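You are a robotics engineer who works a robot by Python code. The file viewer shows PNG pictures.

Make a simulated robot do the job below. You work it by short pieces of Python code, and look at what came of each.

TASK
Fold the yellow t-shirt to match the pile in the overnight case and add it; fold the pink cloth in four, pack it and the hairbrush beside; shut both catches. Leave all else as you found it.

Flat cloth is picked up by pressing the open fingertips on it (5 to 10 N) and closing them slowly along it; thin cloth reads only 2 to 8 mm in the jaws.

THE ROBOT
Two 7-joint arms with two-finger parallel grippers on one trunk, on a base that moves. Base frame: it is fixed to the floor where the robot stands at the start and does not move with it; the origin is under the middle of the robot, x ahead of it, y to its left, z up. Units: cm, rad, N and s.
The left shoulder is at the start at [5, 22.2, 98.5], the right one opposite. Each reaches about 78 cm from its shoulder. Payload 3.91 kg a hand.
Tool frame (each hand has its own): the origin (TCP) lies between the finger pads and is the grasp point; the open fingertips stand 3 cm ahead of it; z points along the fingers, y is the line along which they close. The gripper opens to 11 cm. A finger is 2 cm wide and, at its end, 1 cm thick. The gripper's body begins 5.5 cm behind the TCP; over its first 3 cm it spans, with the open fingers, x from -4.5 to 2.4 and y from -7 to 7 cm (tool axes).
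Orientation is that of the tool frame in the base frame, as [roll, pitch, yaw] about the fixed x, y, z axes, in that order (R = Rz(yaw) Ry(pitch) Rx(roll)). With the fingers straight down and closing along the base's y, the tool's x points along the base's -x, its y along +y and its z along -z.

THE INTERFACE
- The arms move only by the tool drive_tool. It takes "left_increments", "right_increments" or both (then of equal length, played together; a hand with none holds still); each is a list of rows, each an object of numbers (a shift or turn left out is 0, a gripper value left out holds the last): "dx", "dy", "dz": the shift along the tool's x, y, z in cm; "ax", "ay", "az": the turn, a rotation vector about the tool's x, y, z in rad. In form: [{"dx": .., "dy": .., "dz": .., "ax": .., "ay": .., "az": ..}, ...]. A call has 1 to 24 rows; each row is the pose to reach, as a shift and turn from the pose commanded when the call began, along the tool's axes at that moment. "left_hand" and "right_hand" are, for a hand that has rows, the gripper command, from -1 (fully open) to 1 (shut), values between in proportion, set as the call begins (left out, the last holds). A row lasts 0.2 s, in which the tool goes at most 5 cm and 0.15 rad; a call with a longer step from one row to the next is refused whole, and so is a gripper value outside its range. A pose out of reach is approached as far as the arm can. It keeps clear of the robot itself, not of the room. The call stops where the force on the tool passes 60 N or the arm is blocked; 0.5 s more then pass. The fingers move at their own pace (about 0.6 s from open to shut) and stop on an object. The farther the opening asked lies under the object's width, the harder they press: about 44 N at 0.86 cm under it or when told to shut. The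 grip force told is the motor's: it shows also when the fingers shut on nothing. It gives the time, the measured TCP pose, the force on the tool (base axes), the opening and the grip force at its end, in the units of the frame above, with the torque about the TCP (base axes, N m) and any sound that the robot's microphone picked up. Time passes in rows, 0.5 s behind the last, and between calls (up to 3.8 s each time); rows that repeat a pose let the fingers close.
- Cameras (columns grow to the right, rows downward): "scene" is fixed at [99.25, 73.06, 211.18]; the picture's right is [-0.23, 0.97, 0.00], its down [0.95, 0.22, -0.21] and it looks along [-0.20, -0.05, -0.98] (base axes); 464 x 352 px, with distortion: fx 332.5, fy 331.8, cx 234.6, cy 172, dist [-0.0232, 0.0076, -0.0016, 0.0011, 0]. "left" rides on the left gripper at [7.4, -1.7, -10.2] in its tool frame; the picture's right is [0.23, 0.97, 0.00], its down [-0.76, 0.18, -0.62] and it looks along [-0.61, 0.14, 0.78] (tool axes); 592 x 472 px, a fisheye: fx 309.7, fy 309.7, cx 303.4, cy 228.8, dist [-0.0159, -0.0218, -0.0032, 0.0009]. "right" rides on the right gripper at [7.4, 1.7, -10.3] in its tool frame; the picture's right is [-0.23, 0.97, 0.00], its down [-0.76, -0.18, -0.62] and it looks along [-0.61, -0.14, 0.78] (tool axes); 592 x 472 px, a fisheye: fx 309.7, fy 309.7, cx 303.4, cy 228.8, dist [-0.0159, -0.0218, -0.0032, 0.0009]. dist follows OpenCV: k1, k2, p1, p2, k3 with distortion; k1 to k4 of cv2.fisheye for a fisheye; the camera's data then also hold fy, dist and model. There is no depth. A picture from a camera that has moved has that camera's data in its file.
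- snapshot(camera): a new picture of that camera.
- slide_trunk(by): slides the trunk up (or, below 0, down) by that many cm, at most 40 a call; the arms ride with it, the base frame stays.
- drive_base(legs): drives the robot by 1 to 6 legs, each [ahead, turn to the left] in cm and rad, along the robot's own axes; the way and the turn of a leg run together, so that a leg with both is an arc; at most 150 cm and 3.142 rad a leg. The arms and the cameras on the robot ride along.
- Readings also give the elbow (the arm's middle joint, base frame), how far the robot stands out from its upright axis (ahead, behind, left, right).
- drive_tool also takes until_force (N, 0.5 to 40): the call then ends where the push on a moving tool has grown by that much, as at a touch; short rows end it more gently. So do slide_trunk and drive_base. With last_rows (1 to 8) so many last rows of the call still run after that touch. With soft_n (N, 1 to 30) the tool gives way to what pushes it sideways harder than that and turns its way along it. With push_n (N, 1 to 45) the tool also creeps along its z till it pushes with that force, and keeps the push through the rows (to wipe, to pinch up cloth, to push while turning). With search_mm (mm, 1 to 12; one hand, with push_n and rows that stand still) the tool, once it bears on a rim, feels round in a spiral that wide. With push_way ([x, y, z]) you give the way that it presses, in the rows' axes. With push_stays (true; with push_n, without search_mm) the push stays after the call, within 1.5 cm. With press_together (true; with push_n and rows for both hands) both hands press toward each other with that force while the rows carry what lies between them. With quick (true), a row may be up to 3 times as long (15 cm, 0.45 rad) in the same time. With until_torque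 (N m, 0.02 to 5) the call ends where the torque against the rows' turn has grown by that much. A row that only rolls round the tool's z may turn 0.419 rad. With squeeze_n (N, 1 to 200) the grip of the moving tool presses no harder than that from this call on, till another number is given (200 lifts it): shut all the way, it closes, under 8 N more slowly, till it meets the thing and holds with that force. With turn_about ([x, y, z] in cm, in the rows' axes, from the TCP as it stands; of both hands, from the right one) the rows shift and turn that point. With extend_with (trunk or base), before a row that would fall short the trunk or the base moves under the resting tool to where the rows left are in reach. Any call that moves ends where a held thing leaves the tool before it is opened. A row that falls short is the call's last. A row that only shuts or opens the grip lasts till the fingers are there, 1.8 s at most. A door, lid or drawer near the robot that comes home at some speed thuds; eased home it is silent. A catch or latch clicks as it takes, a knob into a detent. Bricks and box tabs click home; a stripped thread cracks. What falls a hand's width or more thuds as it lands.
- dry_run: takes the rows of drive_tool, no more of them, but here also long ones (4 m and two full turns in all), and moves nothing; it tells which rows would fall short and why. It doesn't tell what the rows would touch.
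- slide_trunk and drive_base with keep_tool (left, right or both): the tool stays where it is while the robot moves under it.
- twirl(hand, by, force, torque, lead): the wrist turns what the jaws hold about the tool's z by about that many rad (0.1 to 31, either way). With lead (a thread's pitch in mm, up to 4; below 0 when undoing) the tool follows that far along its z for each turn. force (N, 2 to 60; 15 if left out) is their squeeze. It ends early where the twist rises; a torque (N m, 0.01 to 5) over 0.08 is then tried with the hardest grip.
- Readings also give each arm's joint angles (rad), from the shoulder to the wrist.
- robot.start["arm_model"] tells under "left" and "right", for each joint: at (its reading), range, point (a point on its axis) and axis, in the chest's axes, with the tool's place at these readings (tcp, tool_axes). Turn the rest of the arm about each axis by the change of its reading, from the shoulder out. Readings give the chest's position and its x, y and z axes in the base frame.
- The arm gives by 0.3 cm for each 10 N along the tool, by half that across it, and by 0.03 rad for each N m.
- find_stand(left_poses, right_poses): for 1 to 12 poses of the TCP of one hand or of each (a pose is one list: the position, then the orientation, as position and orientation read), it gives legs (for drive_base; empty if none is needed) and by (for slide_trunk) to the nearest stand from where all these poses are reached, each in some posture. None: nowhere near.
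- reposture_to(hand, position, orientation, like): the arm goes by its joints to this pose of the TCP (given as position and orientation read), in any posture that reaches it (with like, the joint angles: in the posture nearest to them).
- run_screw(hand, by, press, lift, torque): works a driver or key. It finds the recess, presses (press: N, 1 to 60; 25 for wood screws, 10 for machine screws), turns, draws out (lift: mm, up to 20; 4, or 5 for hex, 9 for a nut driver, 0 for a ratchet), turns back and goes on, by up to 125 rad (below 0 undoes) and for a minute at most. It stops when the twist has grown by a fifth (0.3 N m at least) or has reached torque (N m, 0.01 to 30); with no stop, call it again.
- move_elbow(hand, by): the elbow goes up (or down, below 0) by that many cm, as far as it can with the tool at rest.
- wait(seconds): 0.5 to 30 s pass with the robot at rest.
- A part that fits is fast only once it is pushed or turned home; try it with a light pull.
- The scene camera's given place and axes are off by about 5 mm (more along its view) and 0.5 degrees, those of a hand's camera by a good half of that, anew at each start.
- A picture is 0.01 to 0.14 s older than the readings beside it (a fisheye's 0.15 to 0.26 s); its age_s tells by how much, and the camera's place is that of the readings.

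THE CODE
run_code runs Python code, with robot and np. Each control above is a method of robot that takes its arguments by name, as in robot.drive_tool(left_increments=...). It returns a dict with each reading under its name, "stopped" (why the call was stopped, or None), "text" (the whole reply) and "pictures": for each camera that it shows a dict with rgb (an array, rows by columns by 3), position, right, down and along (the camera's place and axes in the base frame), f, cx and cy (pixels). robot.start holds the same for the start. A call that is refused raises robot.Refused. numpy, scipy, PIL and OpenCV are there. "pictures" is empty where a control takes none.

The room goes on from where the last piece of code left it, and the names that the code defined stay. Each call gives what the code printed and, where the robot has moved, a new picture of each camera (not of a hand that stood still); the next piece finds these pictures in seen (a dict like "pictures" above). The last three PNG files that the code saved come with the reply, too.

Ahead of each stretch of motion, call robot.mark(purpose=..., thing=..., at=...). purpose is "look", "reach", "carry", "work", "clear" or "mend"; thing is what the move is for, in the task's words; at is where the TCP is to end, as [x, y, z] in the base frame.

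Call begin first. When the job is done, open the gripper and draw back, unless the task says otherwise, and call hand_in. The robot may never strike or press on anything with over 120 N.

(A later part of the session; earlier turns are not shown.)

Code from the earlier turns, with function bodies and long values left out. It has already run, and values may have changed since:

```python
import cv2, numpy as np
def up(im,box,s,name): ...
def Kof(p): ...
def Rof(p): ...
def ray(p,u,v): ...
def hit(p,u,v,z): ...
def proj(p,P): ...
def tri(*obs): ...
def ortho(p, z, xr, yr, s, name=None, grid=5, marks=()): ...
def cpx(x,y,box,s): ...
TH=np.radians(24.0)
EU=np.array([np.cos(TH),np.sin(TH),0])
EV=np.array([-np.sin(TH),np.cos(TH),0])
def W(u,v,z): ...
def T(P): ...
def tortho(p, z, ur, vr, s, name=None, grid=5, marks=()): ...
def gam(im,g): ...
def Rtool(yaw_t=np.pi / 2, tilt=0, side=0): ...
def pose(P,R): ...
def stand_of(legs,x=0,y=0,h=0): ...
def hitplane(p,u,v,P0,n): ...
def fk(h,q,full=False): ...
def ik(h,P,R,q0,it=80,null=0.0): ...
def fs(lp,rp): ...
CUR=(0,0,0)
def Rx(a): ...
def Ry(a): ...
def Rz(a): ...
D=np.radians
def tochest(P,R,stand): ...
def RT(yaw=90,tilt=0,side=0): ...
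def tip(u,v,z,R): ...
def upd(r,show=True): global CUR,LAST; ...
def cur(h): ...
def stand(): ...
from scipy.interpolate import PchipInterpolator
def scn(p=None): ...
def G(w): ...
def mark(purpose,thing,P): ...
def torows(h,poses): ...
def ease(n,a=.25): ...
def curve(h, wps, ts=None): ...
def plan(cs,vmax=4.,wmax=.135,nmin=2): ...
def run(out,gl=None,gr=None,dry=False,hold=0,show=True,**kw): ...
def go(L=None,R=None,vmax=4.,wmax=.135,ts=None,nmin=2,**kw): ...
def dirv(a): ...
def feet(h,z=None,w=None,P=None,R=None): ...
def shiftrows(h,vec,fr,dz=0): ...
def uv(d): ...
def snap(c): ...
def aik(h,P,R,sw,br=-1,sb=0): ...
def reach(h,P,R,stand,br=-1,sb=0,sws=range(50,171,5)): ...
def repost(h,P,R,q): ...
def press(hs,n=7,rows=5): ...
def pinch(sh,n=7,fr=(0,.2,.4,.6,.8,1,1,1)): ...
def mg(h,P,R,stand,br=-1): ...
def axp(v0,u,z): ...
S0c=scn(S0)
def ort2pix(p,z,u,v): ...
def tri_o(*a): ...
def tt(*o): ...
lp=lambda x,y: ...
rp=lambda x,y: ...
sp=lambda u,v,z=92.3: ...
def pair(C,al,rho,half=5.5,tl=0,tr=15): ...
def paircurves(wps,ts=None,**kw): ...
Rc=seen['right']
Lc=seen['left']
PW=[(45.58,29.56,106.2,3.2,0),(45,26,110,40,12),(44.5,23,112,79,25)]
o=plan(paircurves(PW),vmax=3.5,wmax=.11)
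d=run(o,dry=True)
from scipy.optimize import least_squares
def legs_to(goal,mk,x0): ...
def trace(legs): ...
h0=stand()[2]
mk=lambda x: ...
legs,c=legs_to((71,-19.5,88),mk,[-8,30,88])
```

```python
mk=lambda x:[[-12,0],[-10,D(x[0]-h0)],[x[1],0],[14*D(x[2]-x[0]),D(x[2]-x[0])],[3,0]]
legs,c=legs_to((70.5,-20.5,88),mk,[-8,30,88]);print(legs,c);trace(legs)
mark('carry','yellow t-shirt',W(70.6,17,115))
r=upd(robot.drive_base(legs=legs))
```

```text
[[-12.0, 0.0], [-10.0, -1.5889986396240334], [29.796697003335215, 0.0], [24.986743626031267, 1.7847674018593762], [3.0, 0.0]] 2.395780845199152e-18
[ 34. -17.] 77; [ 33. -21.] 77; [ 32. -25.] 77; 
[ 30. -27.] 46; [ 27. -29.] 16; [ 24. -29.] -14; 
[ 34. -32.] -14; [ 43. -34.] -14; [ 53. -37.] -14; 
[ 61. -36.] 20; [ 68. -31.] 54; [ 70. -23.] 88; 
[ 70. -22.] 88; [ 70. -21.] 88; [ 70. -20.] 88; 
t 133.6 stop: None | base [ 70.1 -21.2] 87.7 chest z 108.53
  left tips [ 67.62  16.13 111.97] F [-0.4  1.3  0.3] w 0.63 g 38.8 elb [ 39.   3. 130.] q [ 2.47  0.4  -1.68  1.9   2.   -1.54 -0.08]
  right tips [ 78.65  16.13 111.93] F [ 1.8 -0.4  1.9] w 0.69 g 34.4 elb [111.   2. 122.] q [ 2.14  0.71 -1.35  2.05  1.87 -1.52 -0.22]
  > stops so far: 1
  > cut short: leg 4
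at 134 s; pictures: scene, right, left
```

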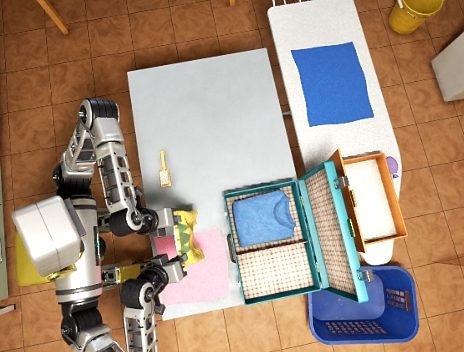

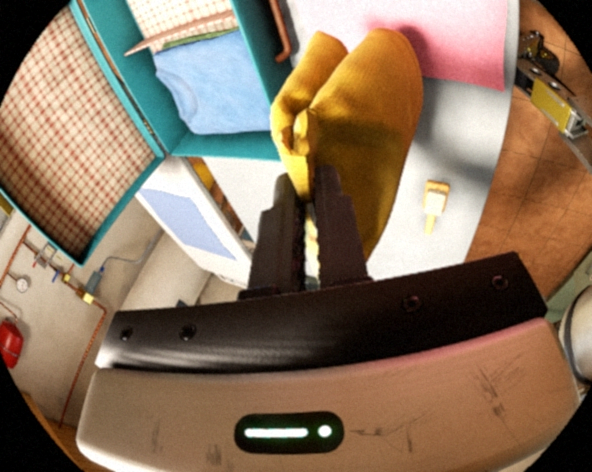

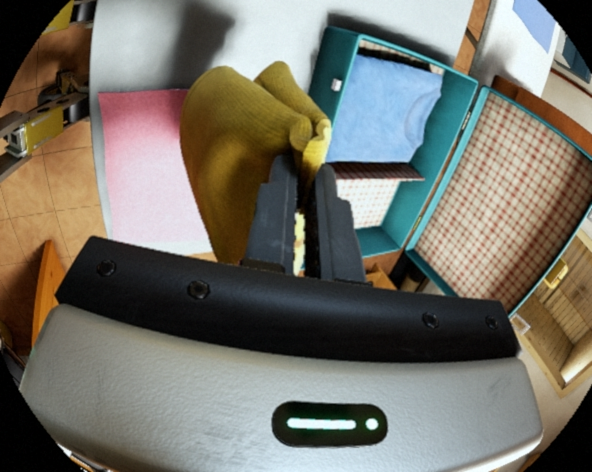

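```python
R9=seen['right'];L9=seen['left'];S9=scn()
tortho(L9,92.6,(54,104),(24,64),20,'a.png',grid=2)
tortho(S9,96,(58,88),(8,34),30,'b.png',grid=2)
up(L9['rgb'],(300,0,592,330),4,'c.png')
for z in(93,95,97,99):print(z,[T(hit(p,*px,z))[:2].round(1) for p,px in[(R9,(320,32)),(R9,(380,28)),(L9,(283,62)),(L9,(222,66))]])
```

```text
93 [array([79.7, 21.6]), array([79.9, 15.6]), array([64.9, 21.9]), array([65.9, 15.6])]
95 [array([80.3, 20.7]), array([80.6, 15.2]), array([64.6, 21. ]), array([65.5, 15.2])]
97 [array([81. , 19.9]), array([81.3, 14.8]), array([64.3, 20.2]), array([65.1, 14.7])]
99 [array([81.7, 19. ]), array([81.9, 14.4]), array([64. , 19.3]), array([64.8, 14.3])]
at 134 s; pictures: a.png, b.png, c.png
```

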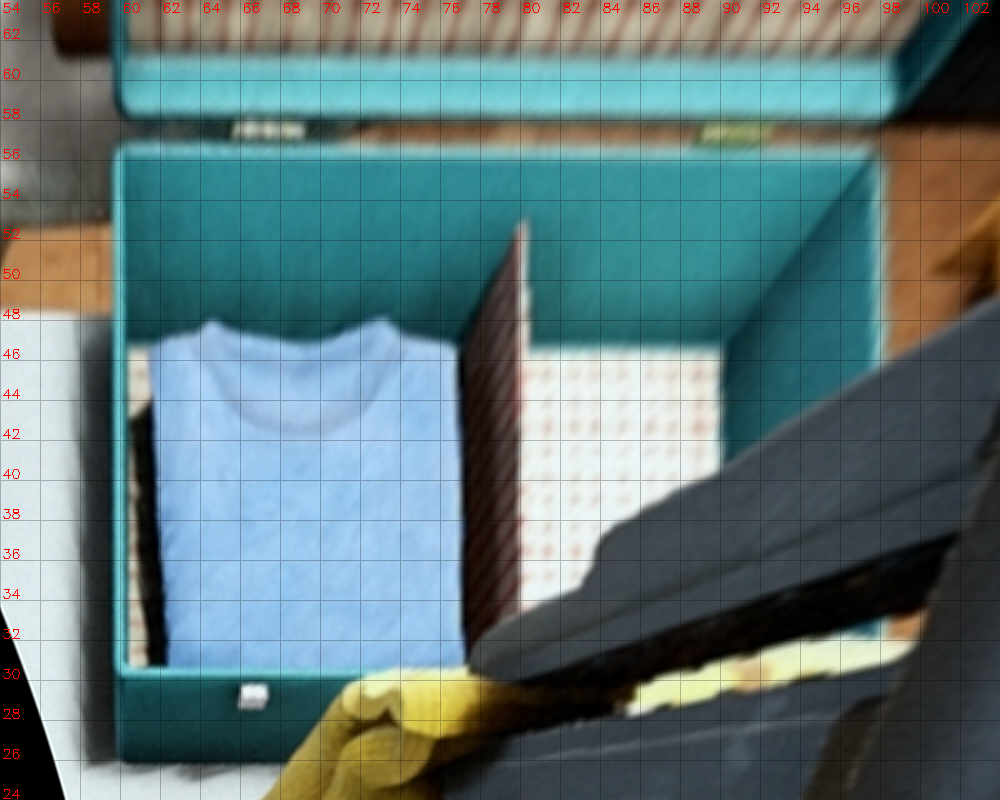

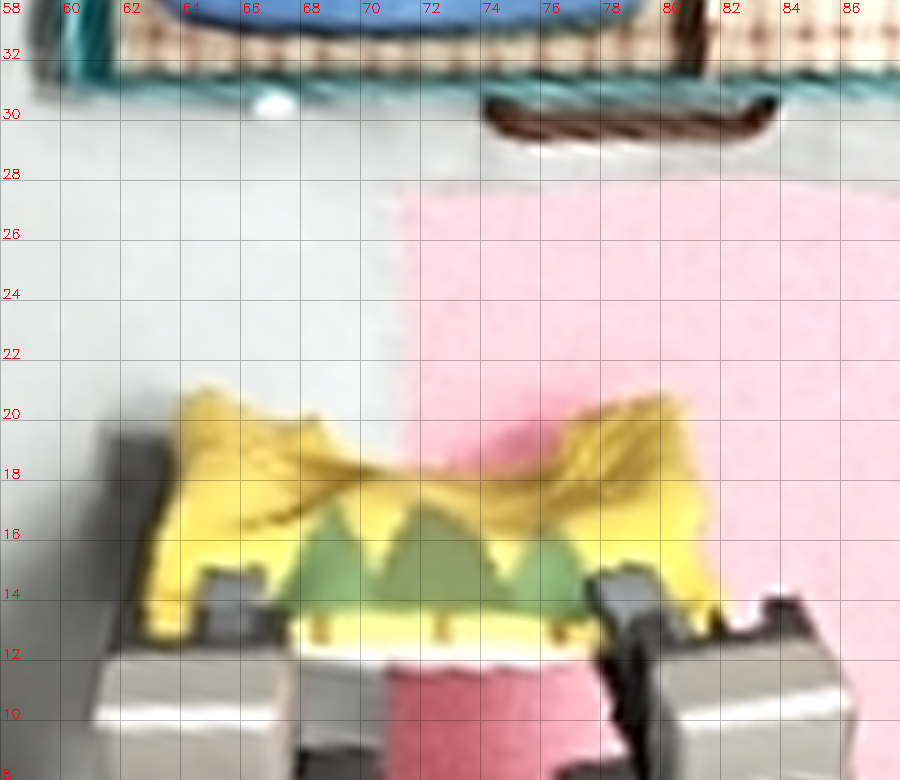

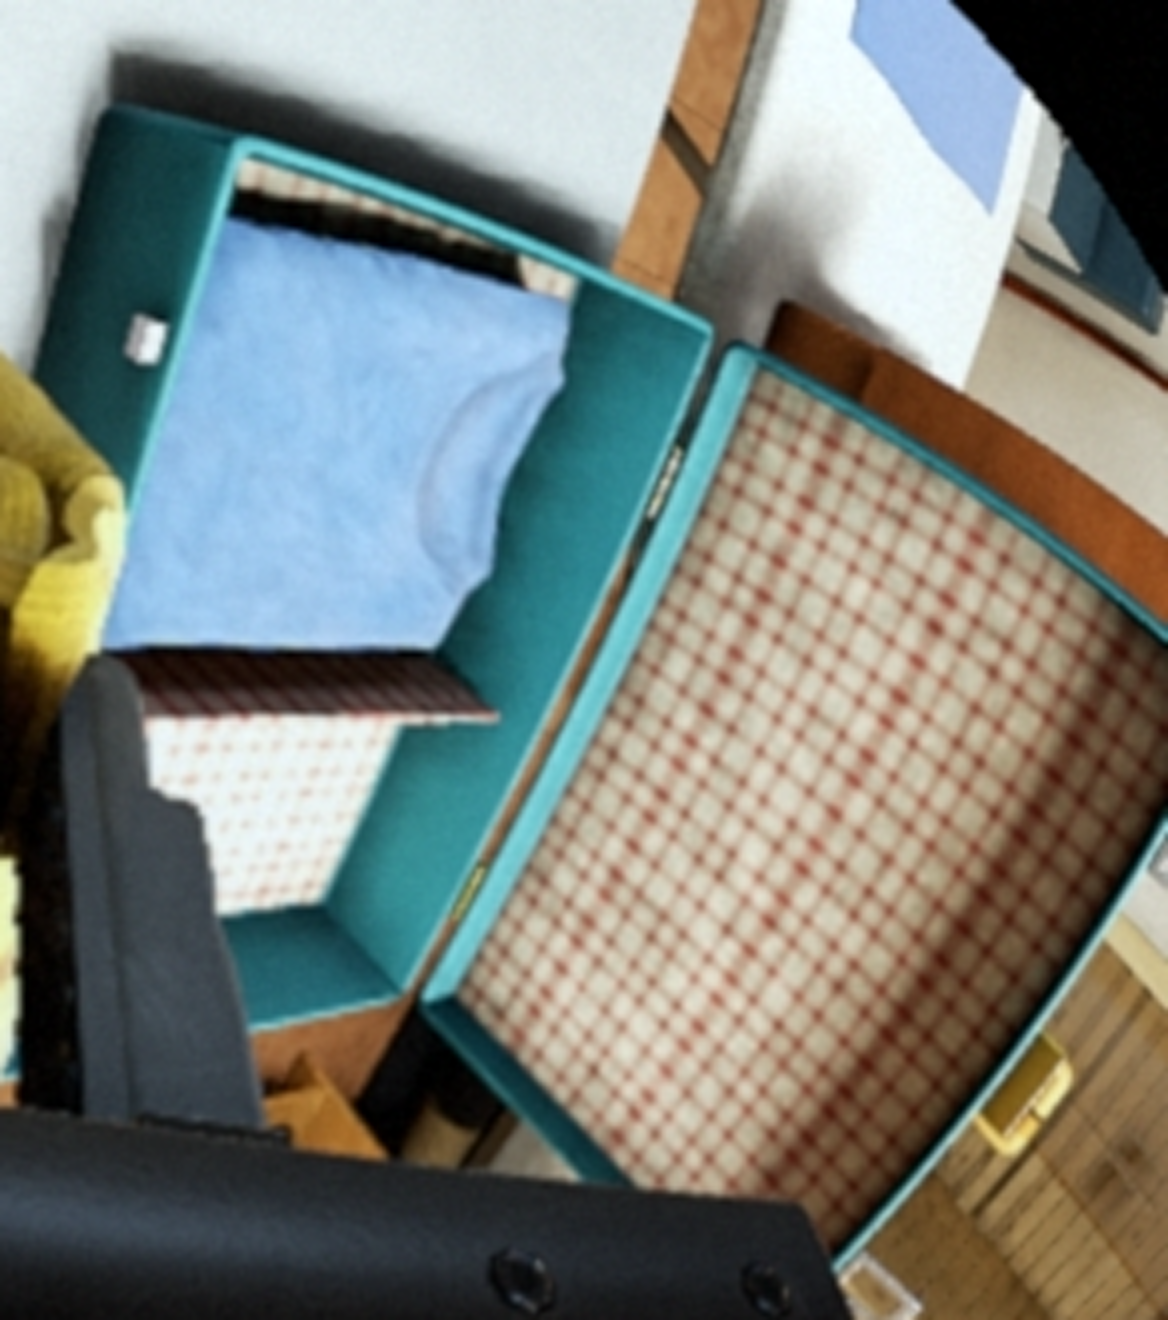

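```python
tortho(R9,92.6,(54,104),(24,64),20,'a.png',grid=2)
# pile height from left/right/scene
print('collar tip R',tt((L9,*cpx(490,580,(300,0),4)),sp(75.2,54.1),(R9,155,68)),'collar tip L',tt((L9,*cpx(563,380,(300,0),4)),sp(65.6,54.1)),'neck',tt((L9,*cpx(418,500,(300,0),4)),sp(70.5,47.1)))
print('rim RL',tt((L9,*cpx(710,327,(300,0),4)),sp(59.9,57.5),(R9,166,156)),'rim FL',tt((L9,*cpx(240,143,(300,0),4)),lp(175,1052),rp(858,458)))
LAY=[(72.3,30,112.5,90,32),(71,48,112,90,45),(71,55.5,110,90,50),(71,54,106.3,90,48),(71,47.5,99.5,90,40),(71,41,93.6,90,30),(71,37.3,90.8,90,25)]
for sd in[(70.3,-17.2,87.7,108.5),(70.3,-17.2,87.7,114),(70.1,-21.2,87.7,120)]:
    print(sd,[(mg('left',l[0]-3*l[1][:,2],l[1],sd),mg('right',r_[0]-3*r_[1][:,2],r_[1],sd)) for l,r_ in[pair(c[:3],*c[3:]) for c in LAY[2:4]]])
```

```text
collar tip R (array([75.79, 55.34, 86.86]), [0.21, 0.7, 0.68]) collar tip L (array([65.16, 55.08, 87.  ]), [0.07, 0.07]) neck (array([71.09, 47.25, 88.65]), [0.86, 0.86])
rim RL (array([59.93, 57.51, 92.55]), [0.61, 0.05, 0.64]) rim FL (array([60.02, 31.04, 92.42]), [0.37, 0.15, 0.31])
(70.3, -17.2, 87.7, 108.5) [((np.float64(0.54), 55), (np.float64(0.57), 55)), ((np.float64(0.6), 53), (np.float64(0.64), 53))]
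(70.3, -17.2, 87.7, 114) [((np.float64(0.59), 53), (np.float64(0.62), 54)), ((np.float64(0.64), 52), (np.float64(0.67), 52))]
(70.1, -21.2, 87.7, 120) [((np.float64(0.45), 56), (np.float64(0.46), 57)), ((np.float64(0.51), 55), (np.float64(0.53), 56))]
at 134 s; pictures: a.png
```

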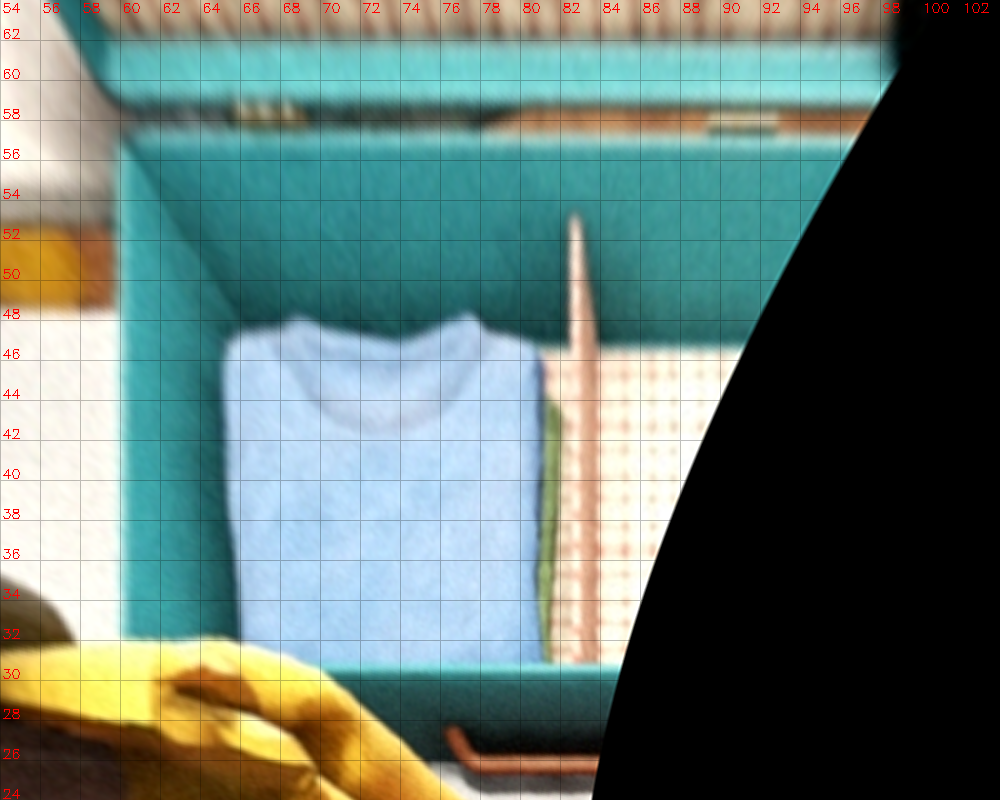

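```python
def pairnow(rho):
    a=[cur(h) for h in('left','right')];t=[T(P+3*R[:,2]) for P,R in a];c=(t[0]+t[1])/2;d=t[0]-t[1]
    return (*c,np.degrees(np.arctan2(d[1],d[0]))-90,rho)
mark('carry','yellow t-shirt',W(71,36,92.5))
upd(robot.drive_base(legs=[[4,0]]),show=False)
pn=pairnow(25);print(np.round(pn,1),stand())
o=plan(paircurves([pn,(71.5,40,112.3,90,38),(71,54.5,110,90,48)]),vmax=3.0,wmax=.1)
d=run(o,dry=True)
if 'every row' in d['text']: r=run(o)
```

```text
[  73.3   20.2  112.  -269.9   25. ] (np.float64(70.55052105054237), np.float64(-16.764882328754283), np.float64(87.72677005051054), 108.53)
Traceback (most recent call last):
  File "code58", line 9, in <module>
    d=run(o,dry=True)
  File "code12", line 37, in run
    out={h:ps+[ps[-1]]*hold for h,ps in out.items()}
                                        ^^^^^^^^^
AttributeError: 'NoneType' object has no attribute 'items'
at 135 s; pictures: scene, right, left
```

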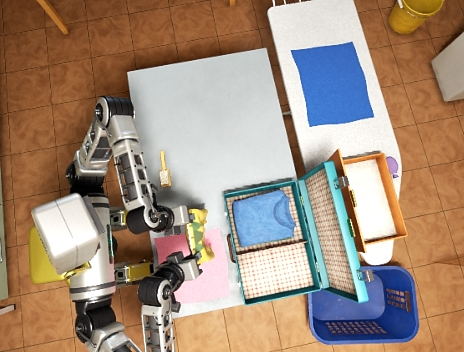

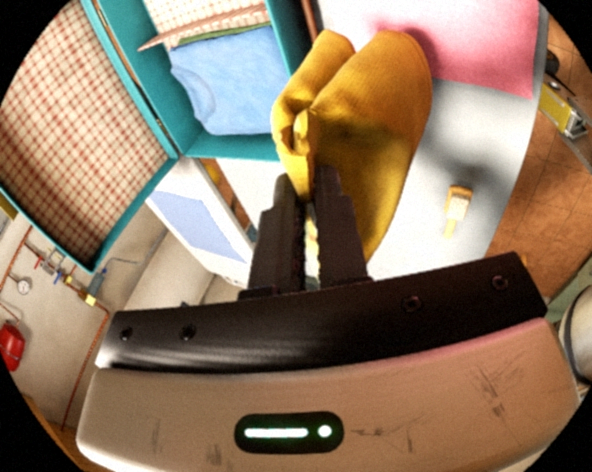

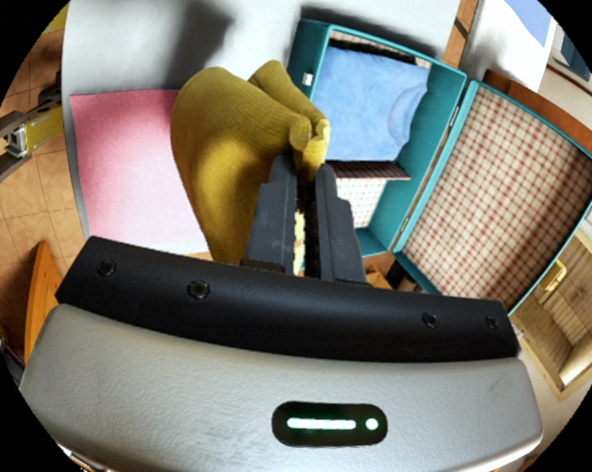

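```python
def pairnow(rho):
    a=[cur(h) for h in('left','right')];t=[T(P+3*R[:,2]) for P,R in a];c=(t[0]+t[1])/2;d=t[0]-t[1]
    return (*c,(np.degrees(np.arctan2(d[1],d[0]))-90+180)%360-180,rho)
pn=pairnow(25);print(np.round(pn,1))
o=plan(paircurves([pn,(71.5,40,112.3,90,38),(71,54.5,110,90,48)]),vmax=3.0,wmax=.1)
d=run(o,dry=True)
if 'every row' in d['text']: r=run(o)
```

```text
[ 73.3  20.2 112.   90.1  25. ]
15 rows: every row is in reach
t 142.3 stop: None | base [ 70.5 -16.7] 87.7 chest z 108.58
  left tips [ 65.54  54.47 110.02] F [ 1.   0.7 -0.3] w 0.61 g 38.9 elb [ 47.  16. 121.] q [ 2.03  0.14 -1.9   0.91  1.46 -1.07 -0.67]
  right tips [ 76.51  54.5  110.06] F [ 0.1 -1.9  3.7] w 0.69 g 34.0 elb [ 98.  16. 117.] q [ 1.84  0.19 -1.51  0.86  1.42 -1.01 -0.99]
  > left joints allow a turn about the tool's z of: [2.269, -3.665]
  > right joints allow a turn about the tool's z of: [4.014, -1.92]
  > stops so far: 1
at 142 s; pictures: scene, right, left
```

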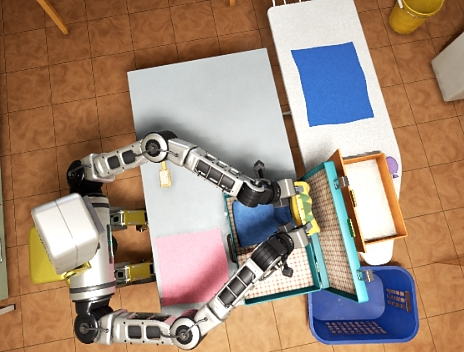

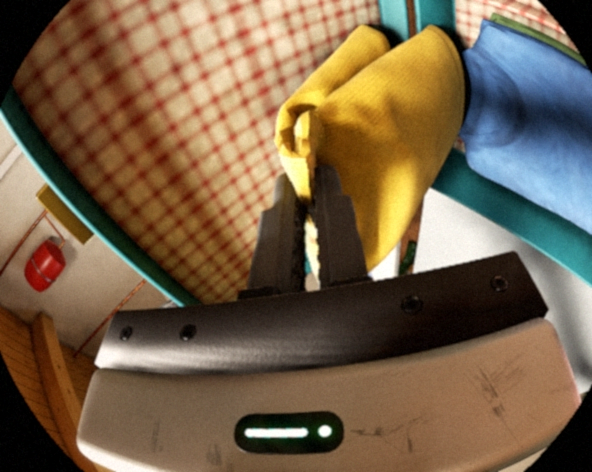

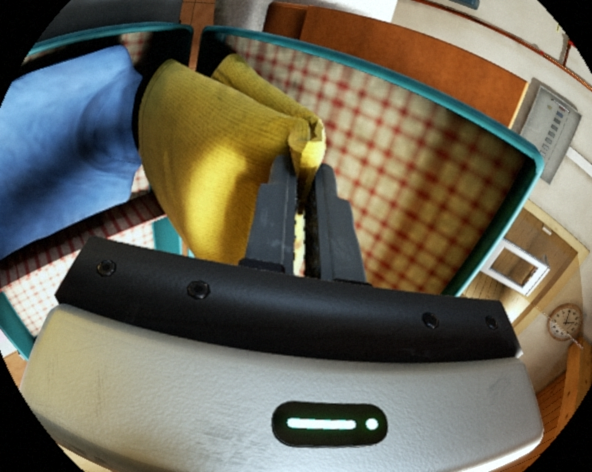

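```python
for p,px,u in[(seen['right'],(432,25),78),(seen['right'],(366,25),78.5),(seen['left'],(170,60),63.5),(seen['left'],(232,55),62.5)]:print(T(hitplane(p,*px,W(u,0,0),EU)).round(1))
pn=pairnow(48)
o=plan(paircurves([pn,(71,53.3,105.2,90,46),(71,49.5,101,90,43),(71,46,97.6,90,39)]),vmax=1.8,wmax=.1)
r=run(o)
```

```text
[78.  57.7 88.7]
[78.5 62.  93.6]
[63.5 57.  89.6]
[62.5 61.4 93.7]
t 145.7 stop: None | base [ 70.5 -16.7] 87.7 chest z 108.54
  left tips [65.42 45.96 97.7 ] F [-0.6  1.8  0.5] w 0.61 g 38.7 elb [ 42.  16. 120.] q [ 2.01  0.31 -2.01  1.44  1.38 -1.07 -0.31]
  right tips [76.37 46.02 97.62] F [ 1.9 -0.3  1.9] w 0.69 g 34.6 elb [104.  14. 113.] q [ 1.73  0.42 -1.62  1.42  1.28 -1.01 -0.58]
  > left joints allow a turn about the tool's z of: [2.618, -4.363]
  > right joints allow a turn about the tool's z of: [4.363, -2.443]
  > stops so far: 1
at 146 s; pictures: scene, right, left
```

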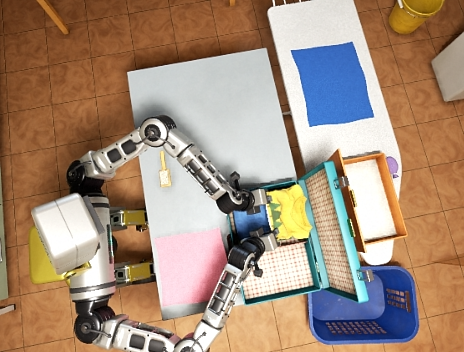

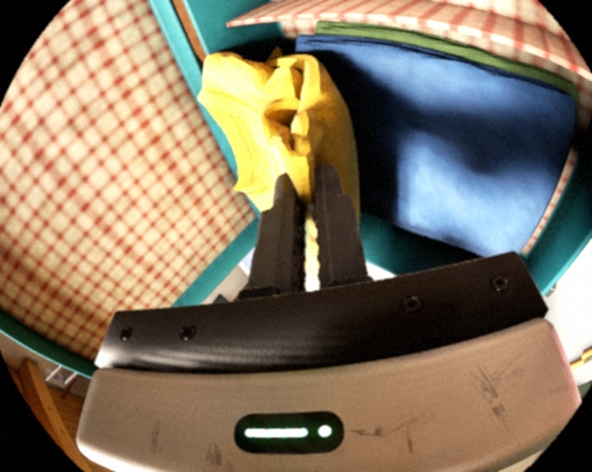

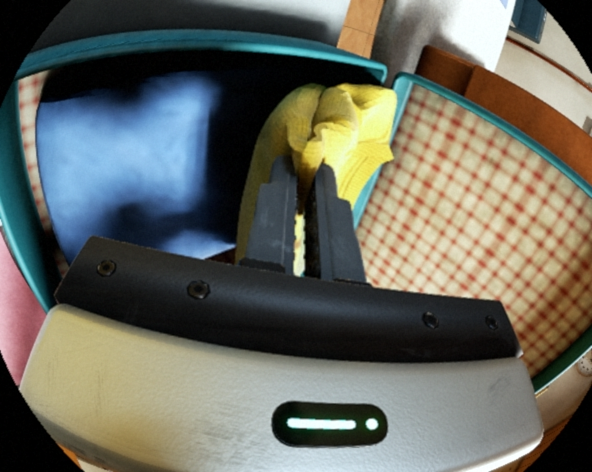

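```python
tortho(scn(),92,(56,88),(34,64),30,'a.png',grid=2)
up(gam(seen['right']['rgb'],.8),(180,10,420,240),4,'b.png');up(gam(seen['left']['rgb'],.7),(200,40,440,270),4,'c.png')
```

```text
at 146 s; pictures: a.png, b.png, c.png
```

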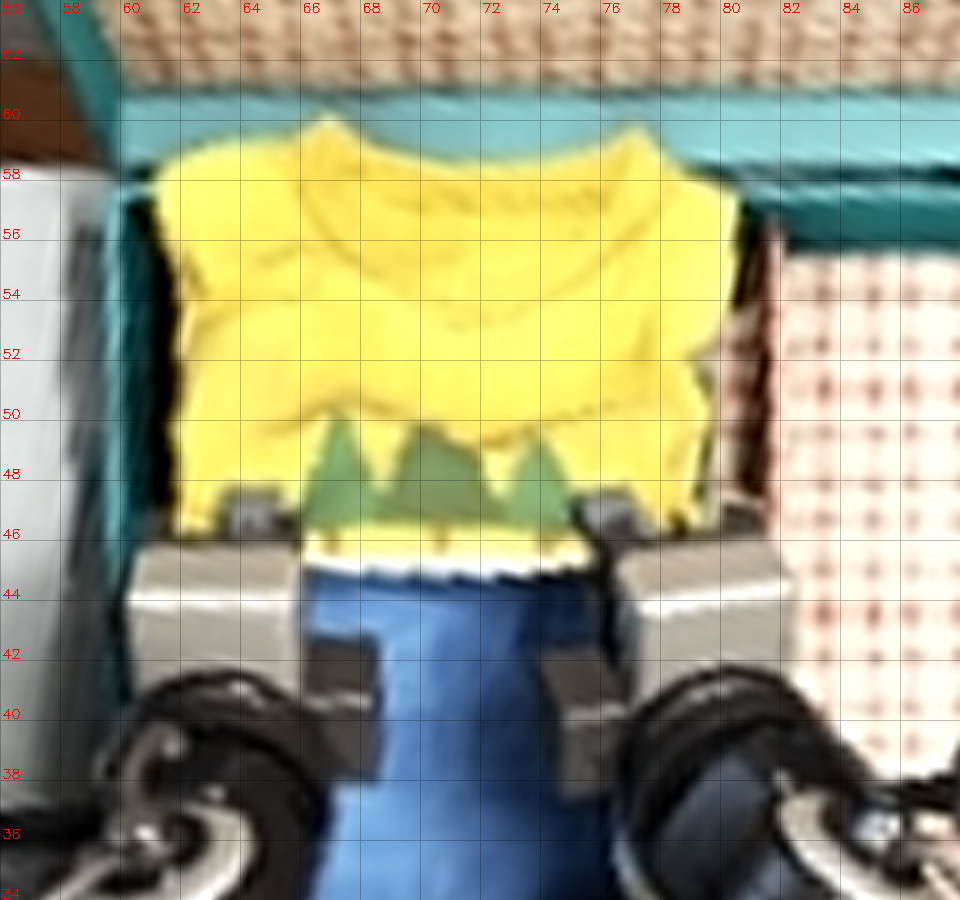

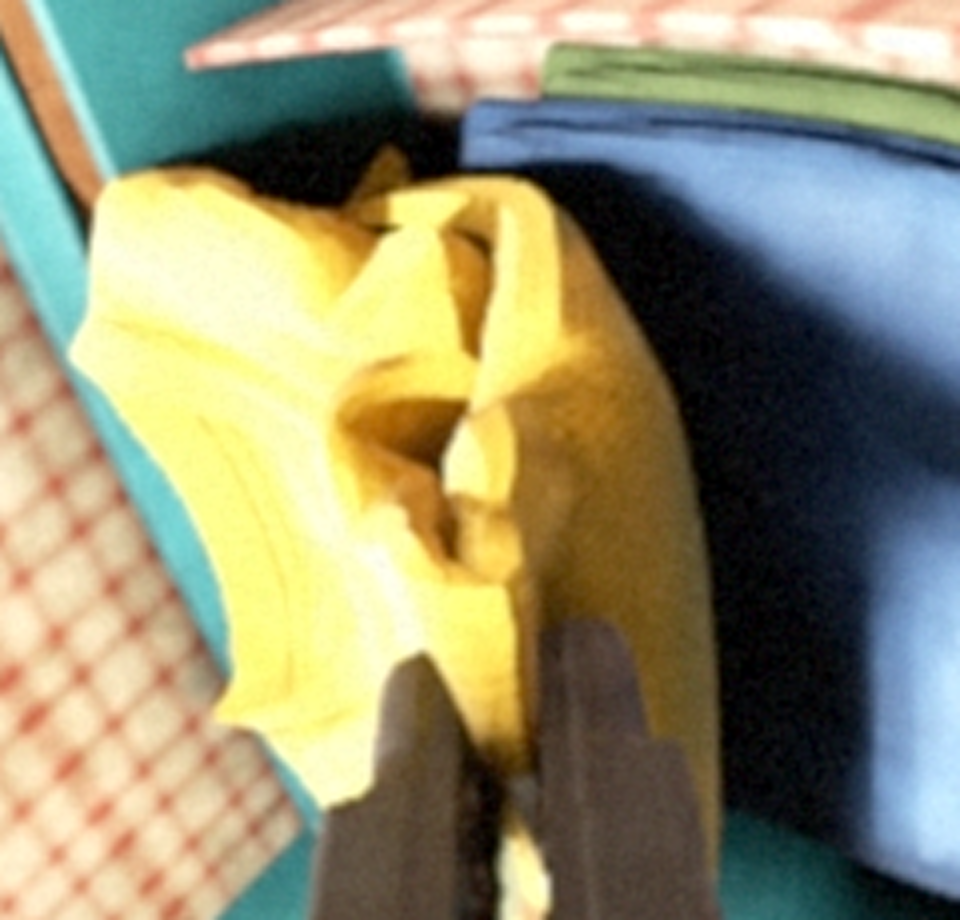

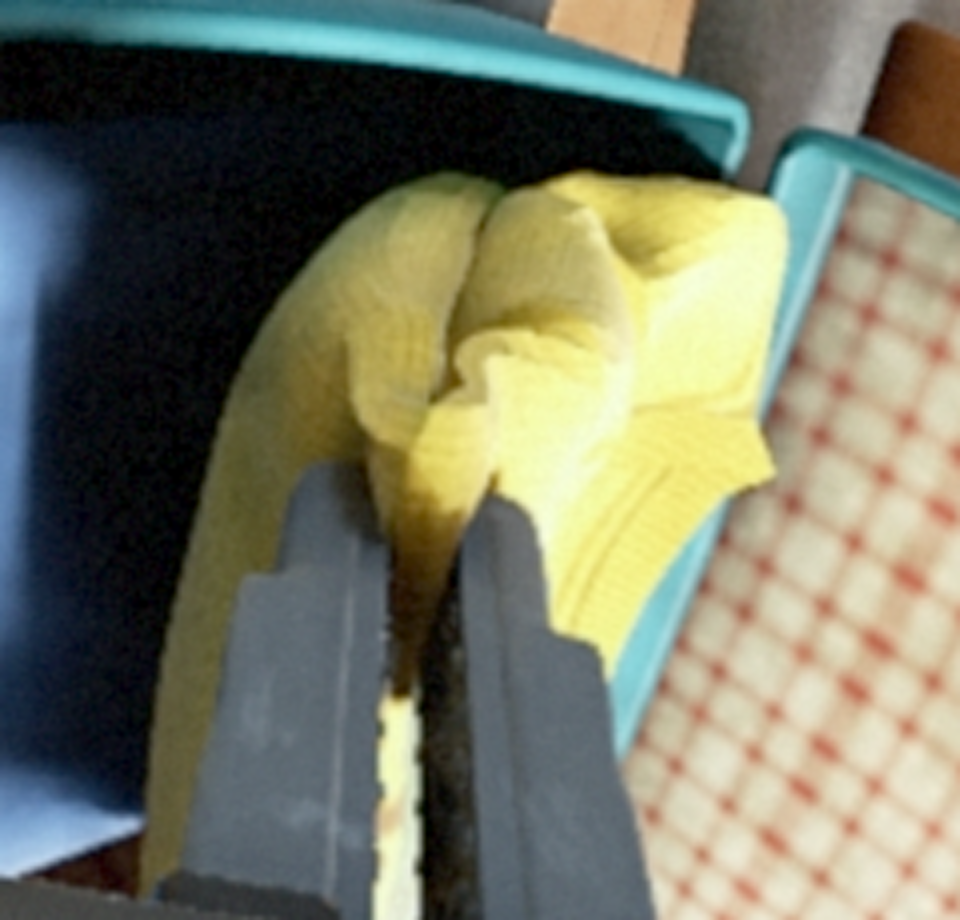

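```python
pn=pairnow(39)
o=plan(paircurves([pn,(71,40.5,93.6,90,31),(71,37.4,91.3,90,26),(71,36.5,90.2,90,24)]),vmax=1.6,wmax=.1)
r=run(o)
tortho(scn(snap('scene')),90.5,(56,88),(28,62),30,'a.png',grid=2)
```

```text
t 148.2 stop: None | base [ 70.5 -16.7] 87.7 chest z 108.53
  left tips [65.51 36.57 90.16] F [-1.6 -0.4  2.2] w 0.61 g 38.7 elb [ 40.  16. 118.] q [ 1.96  0.38 -2.01  1.68  1.48 -1.14 -0.2 ]
  right tips [76.51 36.51 90.19] F [1.4 2.1 2.8] w 0.68 g 33.9 elb [107.  13. 111.] q [ 1.66  0.52 -1.65  1.68  1.38 -1.11 -0.45]
  > left joints allow a turn about the tool's z of: [2.793, -3.142]
  > right joints allow a turn about the tool's z of: [3.491, -2.443]
  > stops so far: 1
at 148 s; pictures: scene, right, left, a.png
```

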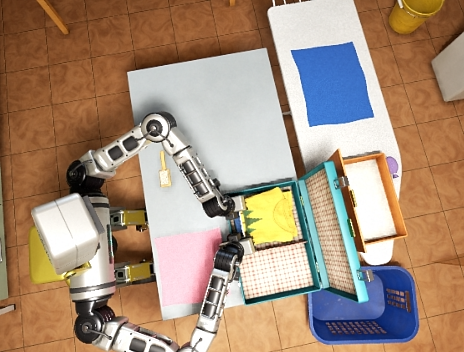

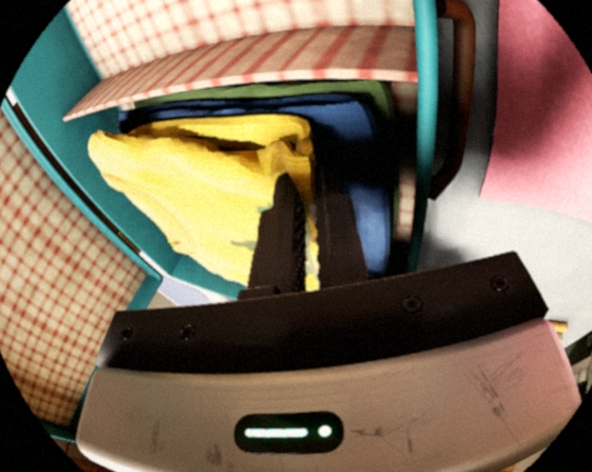

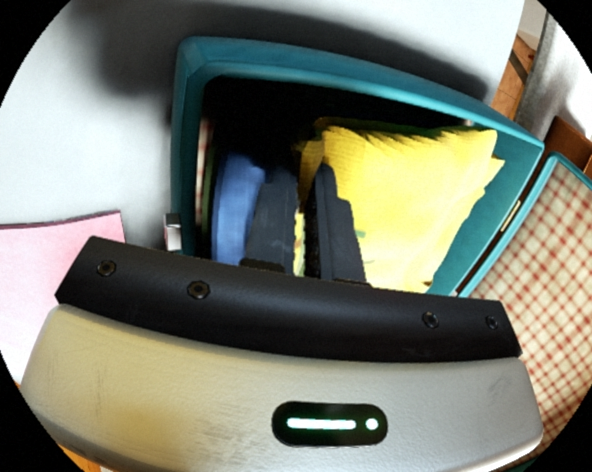

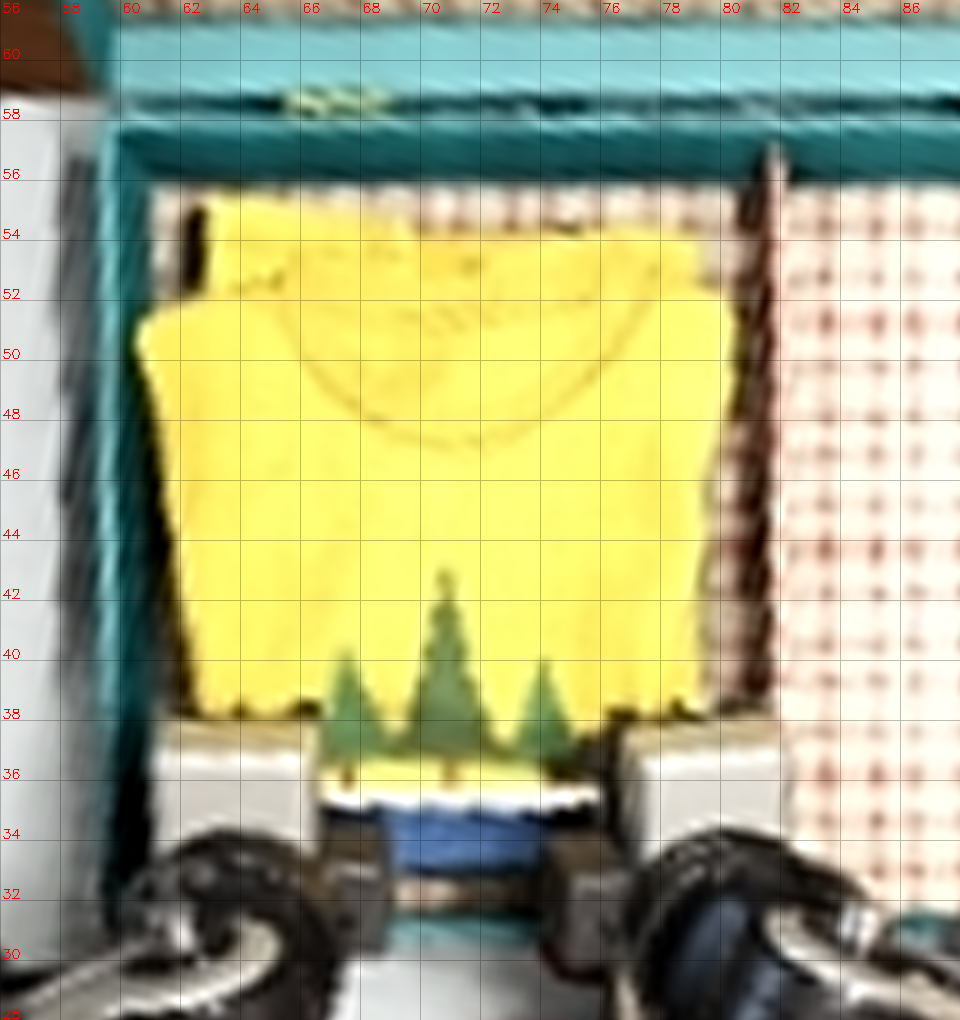

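```python
pn=pairnow(24)
mark('clear','yellow t-shirt',W(71,28,103))
o=plan(paircurves([pn,(71,36.4,91.6,90,24),(71,34.3,94.2,90,22),(71,30,100,90,15)]),vmax=1.8,wmax=.1);o={h:[cur(h)]*2+p for h,p in o.items()}
r=run(o,gl=2.4,gr=2.4)
tortho(scn(snap('scene')),91,(56,88),(28,62),30,'a.png',grid=2)
up(snap('right')['rgb'],(0,0,360,280),3,'b.png');up(snap('left')['rgb'],(230,0,592,280),3,'c.png')
```

```text
t 155.8 stop: None | base [ 70.5 -16.7] 87.7 chest z 108.5
  left tips [65.51 30.01 99.99] F [-2.3  0.6 -0.2] w 2.42 g 0.1 elb [ 39.  13. 123.] q [ 2.14  0.43 -1.86  1.73  1.82 -1.39 -0.3 ]
  right tips [ 76.59  30.01 100.01] F [1.  0.4 2.2] w 2.38 g 0.1 elb [108.  12. 116.] q [ 1.85  0.55 -1.53  1.75  1.71 -1.37 -0.42]
  > left joints allow a turn about the tool's z of: [2.618, -3.665]
  > right joints allow a turn about the tool's z of: [3.491, -2.443]
  > stops so far: 1
at 156 s; pictures: scene, right, left, a.png, b.png, c.png
```

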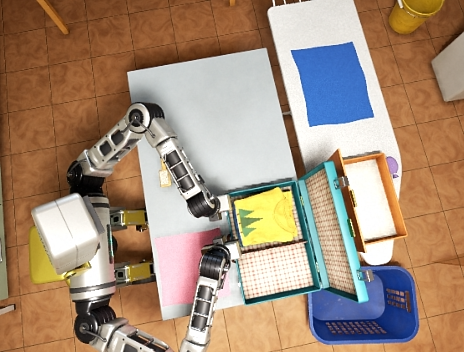

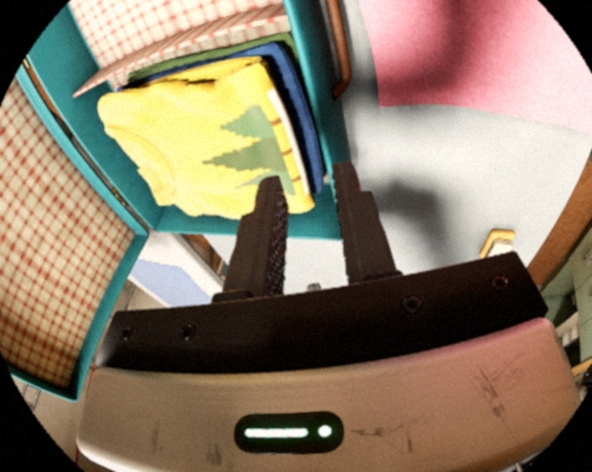

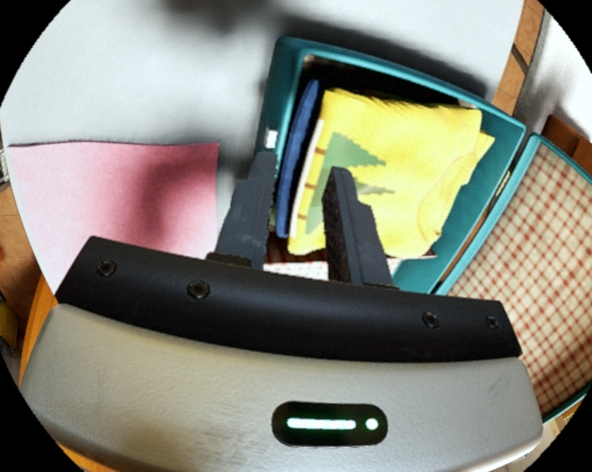

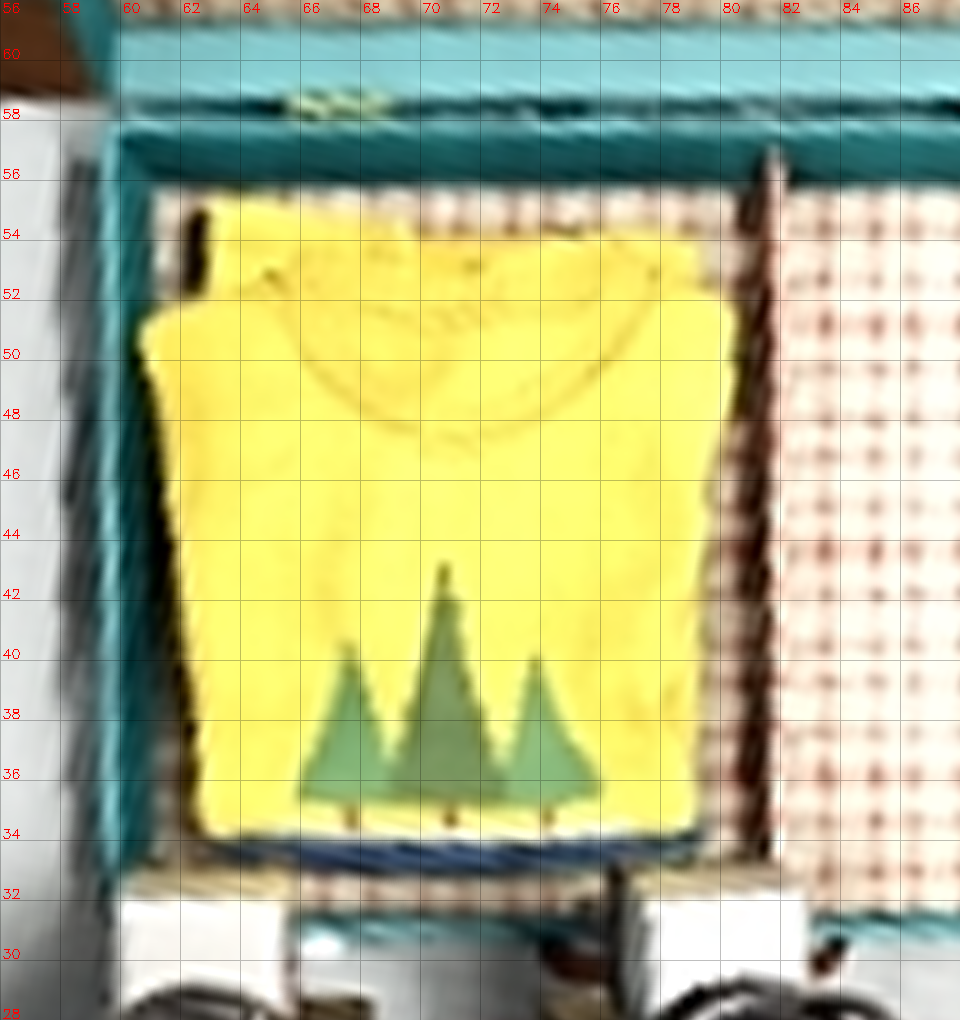

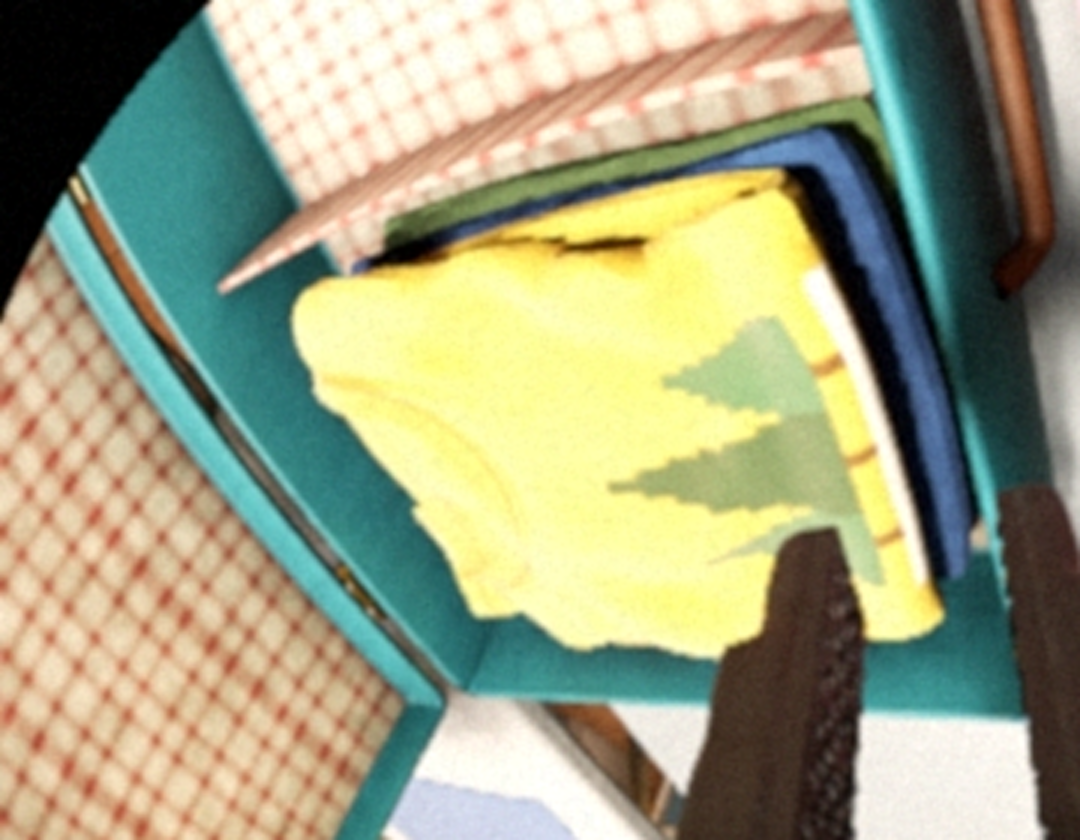

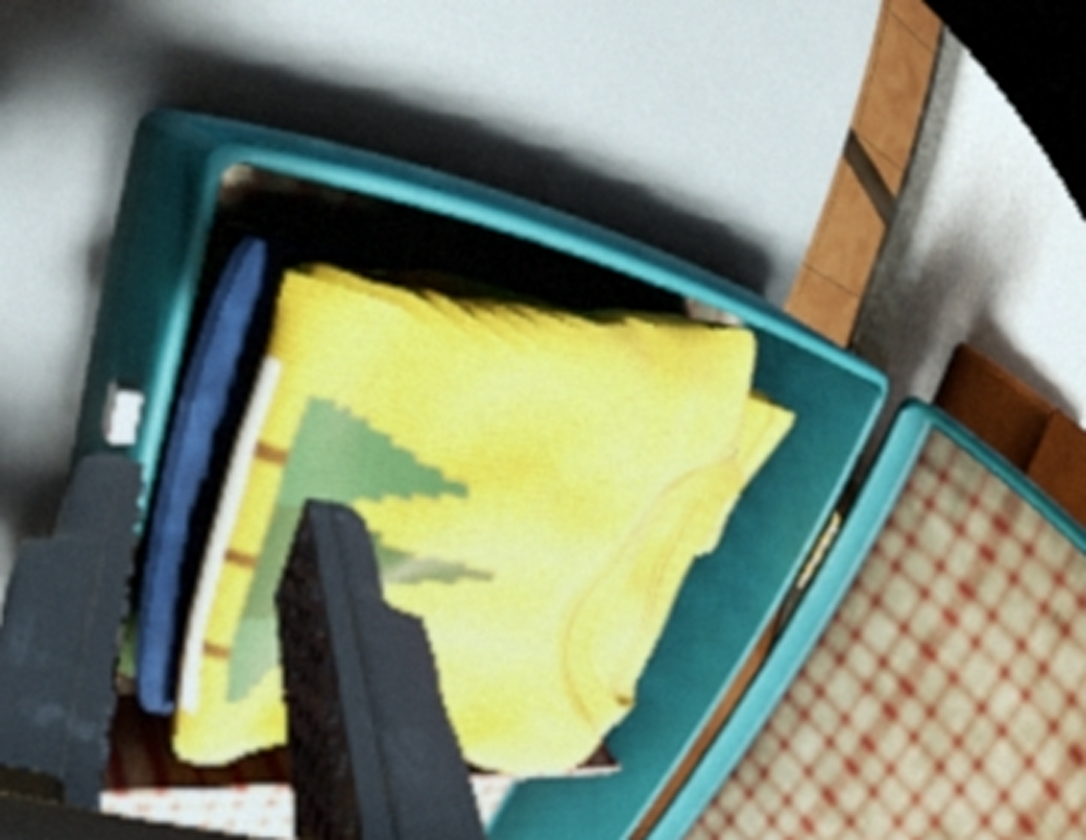

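```python
La=seen['left'];Ra=seen['right'];Sa=scn()
rq=lambda x,y:(Ra,*cpx(x,y,(0,0),3));lq=lambda x,y:(La,*cpx(x,y,(230,0),3));sq=lambda u,v:(Sa,*ort2pix(Sa,91,u,v))
print('tree',tt(rq(610,487),lq(493,576)),'treeL',tt(rq(710,562),lq(468,490)),'trunk',tt(rq(858,457),lq(238,558)),'neck',tt(rq(505,500),lq(570,610)),'hemL',tt(rq(478,615),lq(795,413)),'shL',tt(rq(585,648),lq(752,335)))
tortho(S0c,84.4,(64,102),(-4,34),26,'a.png',grid=2)
tortho(L9,84.4,(64,102),(-4,34),20,'b.png',grid=2)
for sd in[(69.4,-26.6,66,108.5),(69.4,-26.6,72,108.5)]:
    print(sd)
    for nm,h,u,v,R in[('1L','left',73,25,RT(45,15)),('1Le','left',73,5,RT(-45)),('1Le2','left',69,1,RT(-45)),('1R','right',93,24.5,RT(135,15)),('1Re','right',92,4,RT(225)),('2L','left',92,12,RT(-90,15)),('2Le','left',70,12,RT(-90,15)),('2R','right',92,4,RT(90,15)),('2Re','right',70,4,RT(90,15))]:
        print('  ',nm,reach(h,tip(u,v,84.5,R),R,sd))
```

```text
tree (array([70.97, 42.89, 91.59]), [0.05, 0.05]) treeL (array([67.84, 40.3 , 92.09]), [0.07, 0.07]) trunk (array([71.19, 34.38, 91.28]), [0.14, 0.14]) neck (array([71.68, 46.32, 92.37]), [0.24, 0.24]) hemL (array([63.04, 55.4 , 90.26]), [0.09, 0.09]) shL (array([60.8 , 50.49, 90.51]), [0.1, 0.1])
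(69.4, -26.6, 66, 108.5)
   1L m0.66 L38 sw(50, 130) q[ 1.5  0.8 -1.6  1.9  1.4 -1.3  0.7]
   1Le m0.24 L28 sw(65, 150) q[ 1.3  0.6 -1.4  2.3  1.4 -1.7 -0.3]
   1Le2 m0.03 L23 sw(65, 150) q[ 1.   0.6 -1.1  2.5  1.3 -2.  -0.2]
   1R m0.63 L52 sw(50, 145) q[ 1.5  0.2 -1.6  1.1  1.6 -1.3 -0.3]
   1Re m0.52 L35 sw(65, 150) q[ 1.6  0.6 -1.7  2.   1.6 -1.5 -1.3]
   2L m0.47 L51 sw(50, 150) q[ 1.5  0.1 -1.6  1.2  1.8 -1.5 -1.6]
   2Le m0.56 L36 sw(60, 135) q[ 1.7  0.8 -1.8  2.   1.9 -1.4 -1.6]
   2R m0.29 L29 sw(55, 145) q[ 1.1  0.6 -1.2  2.2  1.1 -1.7  1. ]
   2Re m0.29 L37 sw(60, 150) q[ 1.4 -0.1 -1.5  1.9  1.1 -1.7  1.6]
(69.4, -26.6, 72, 108.5)
   1L m0.76 L41 sw(50, 140) q[ 1.7  0.7 -1.8  1.7  1.5 -1.2  0.6]
   1Le m0.33 L31 sw(65, 160) q[ 1.4  0.5 -1.5  2.2  1.5 -1.6 -0.4]
   1Le2 m0.12 L25 sw(65, 160) q[ 1.2  0.6 -1.3  2.4  1.4 -1.9 -0.3]
   1R m0.80 L50 sw(50, 145) q[ 1.6  0.4 -1.8  1.3  1.7 -1.2 -0.3]
   1Re m0.42 L33 sw(65, 140) q[ 1.5  0.7 -1.6  2.1  1.5 -1.5 -1.3]
   2L m0.29 L53 sw(50, 150) q[ 1.5 -0.1 -1.6  1.   1.8 -1.6 -1.7]
   2Le m0.66 L38 sw(60, 140) q[ 1.8  0.6 -1.9  1.8  1.9 -1.3 -1.7]
   2R m0.20 L27 sw(55, 140) q[ 1.   0.7 -1.1  2.3  1.1 -1.8  1.1]
   2Re m0.38 L35 sw(60, 155) q[ 1.5 -0.  -1.6  2.   1.2 -1.6  1.7]
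at 156 s; pictures: a.png, b.png
```

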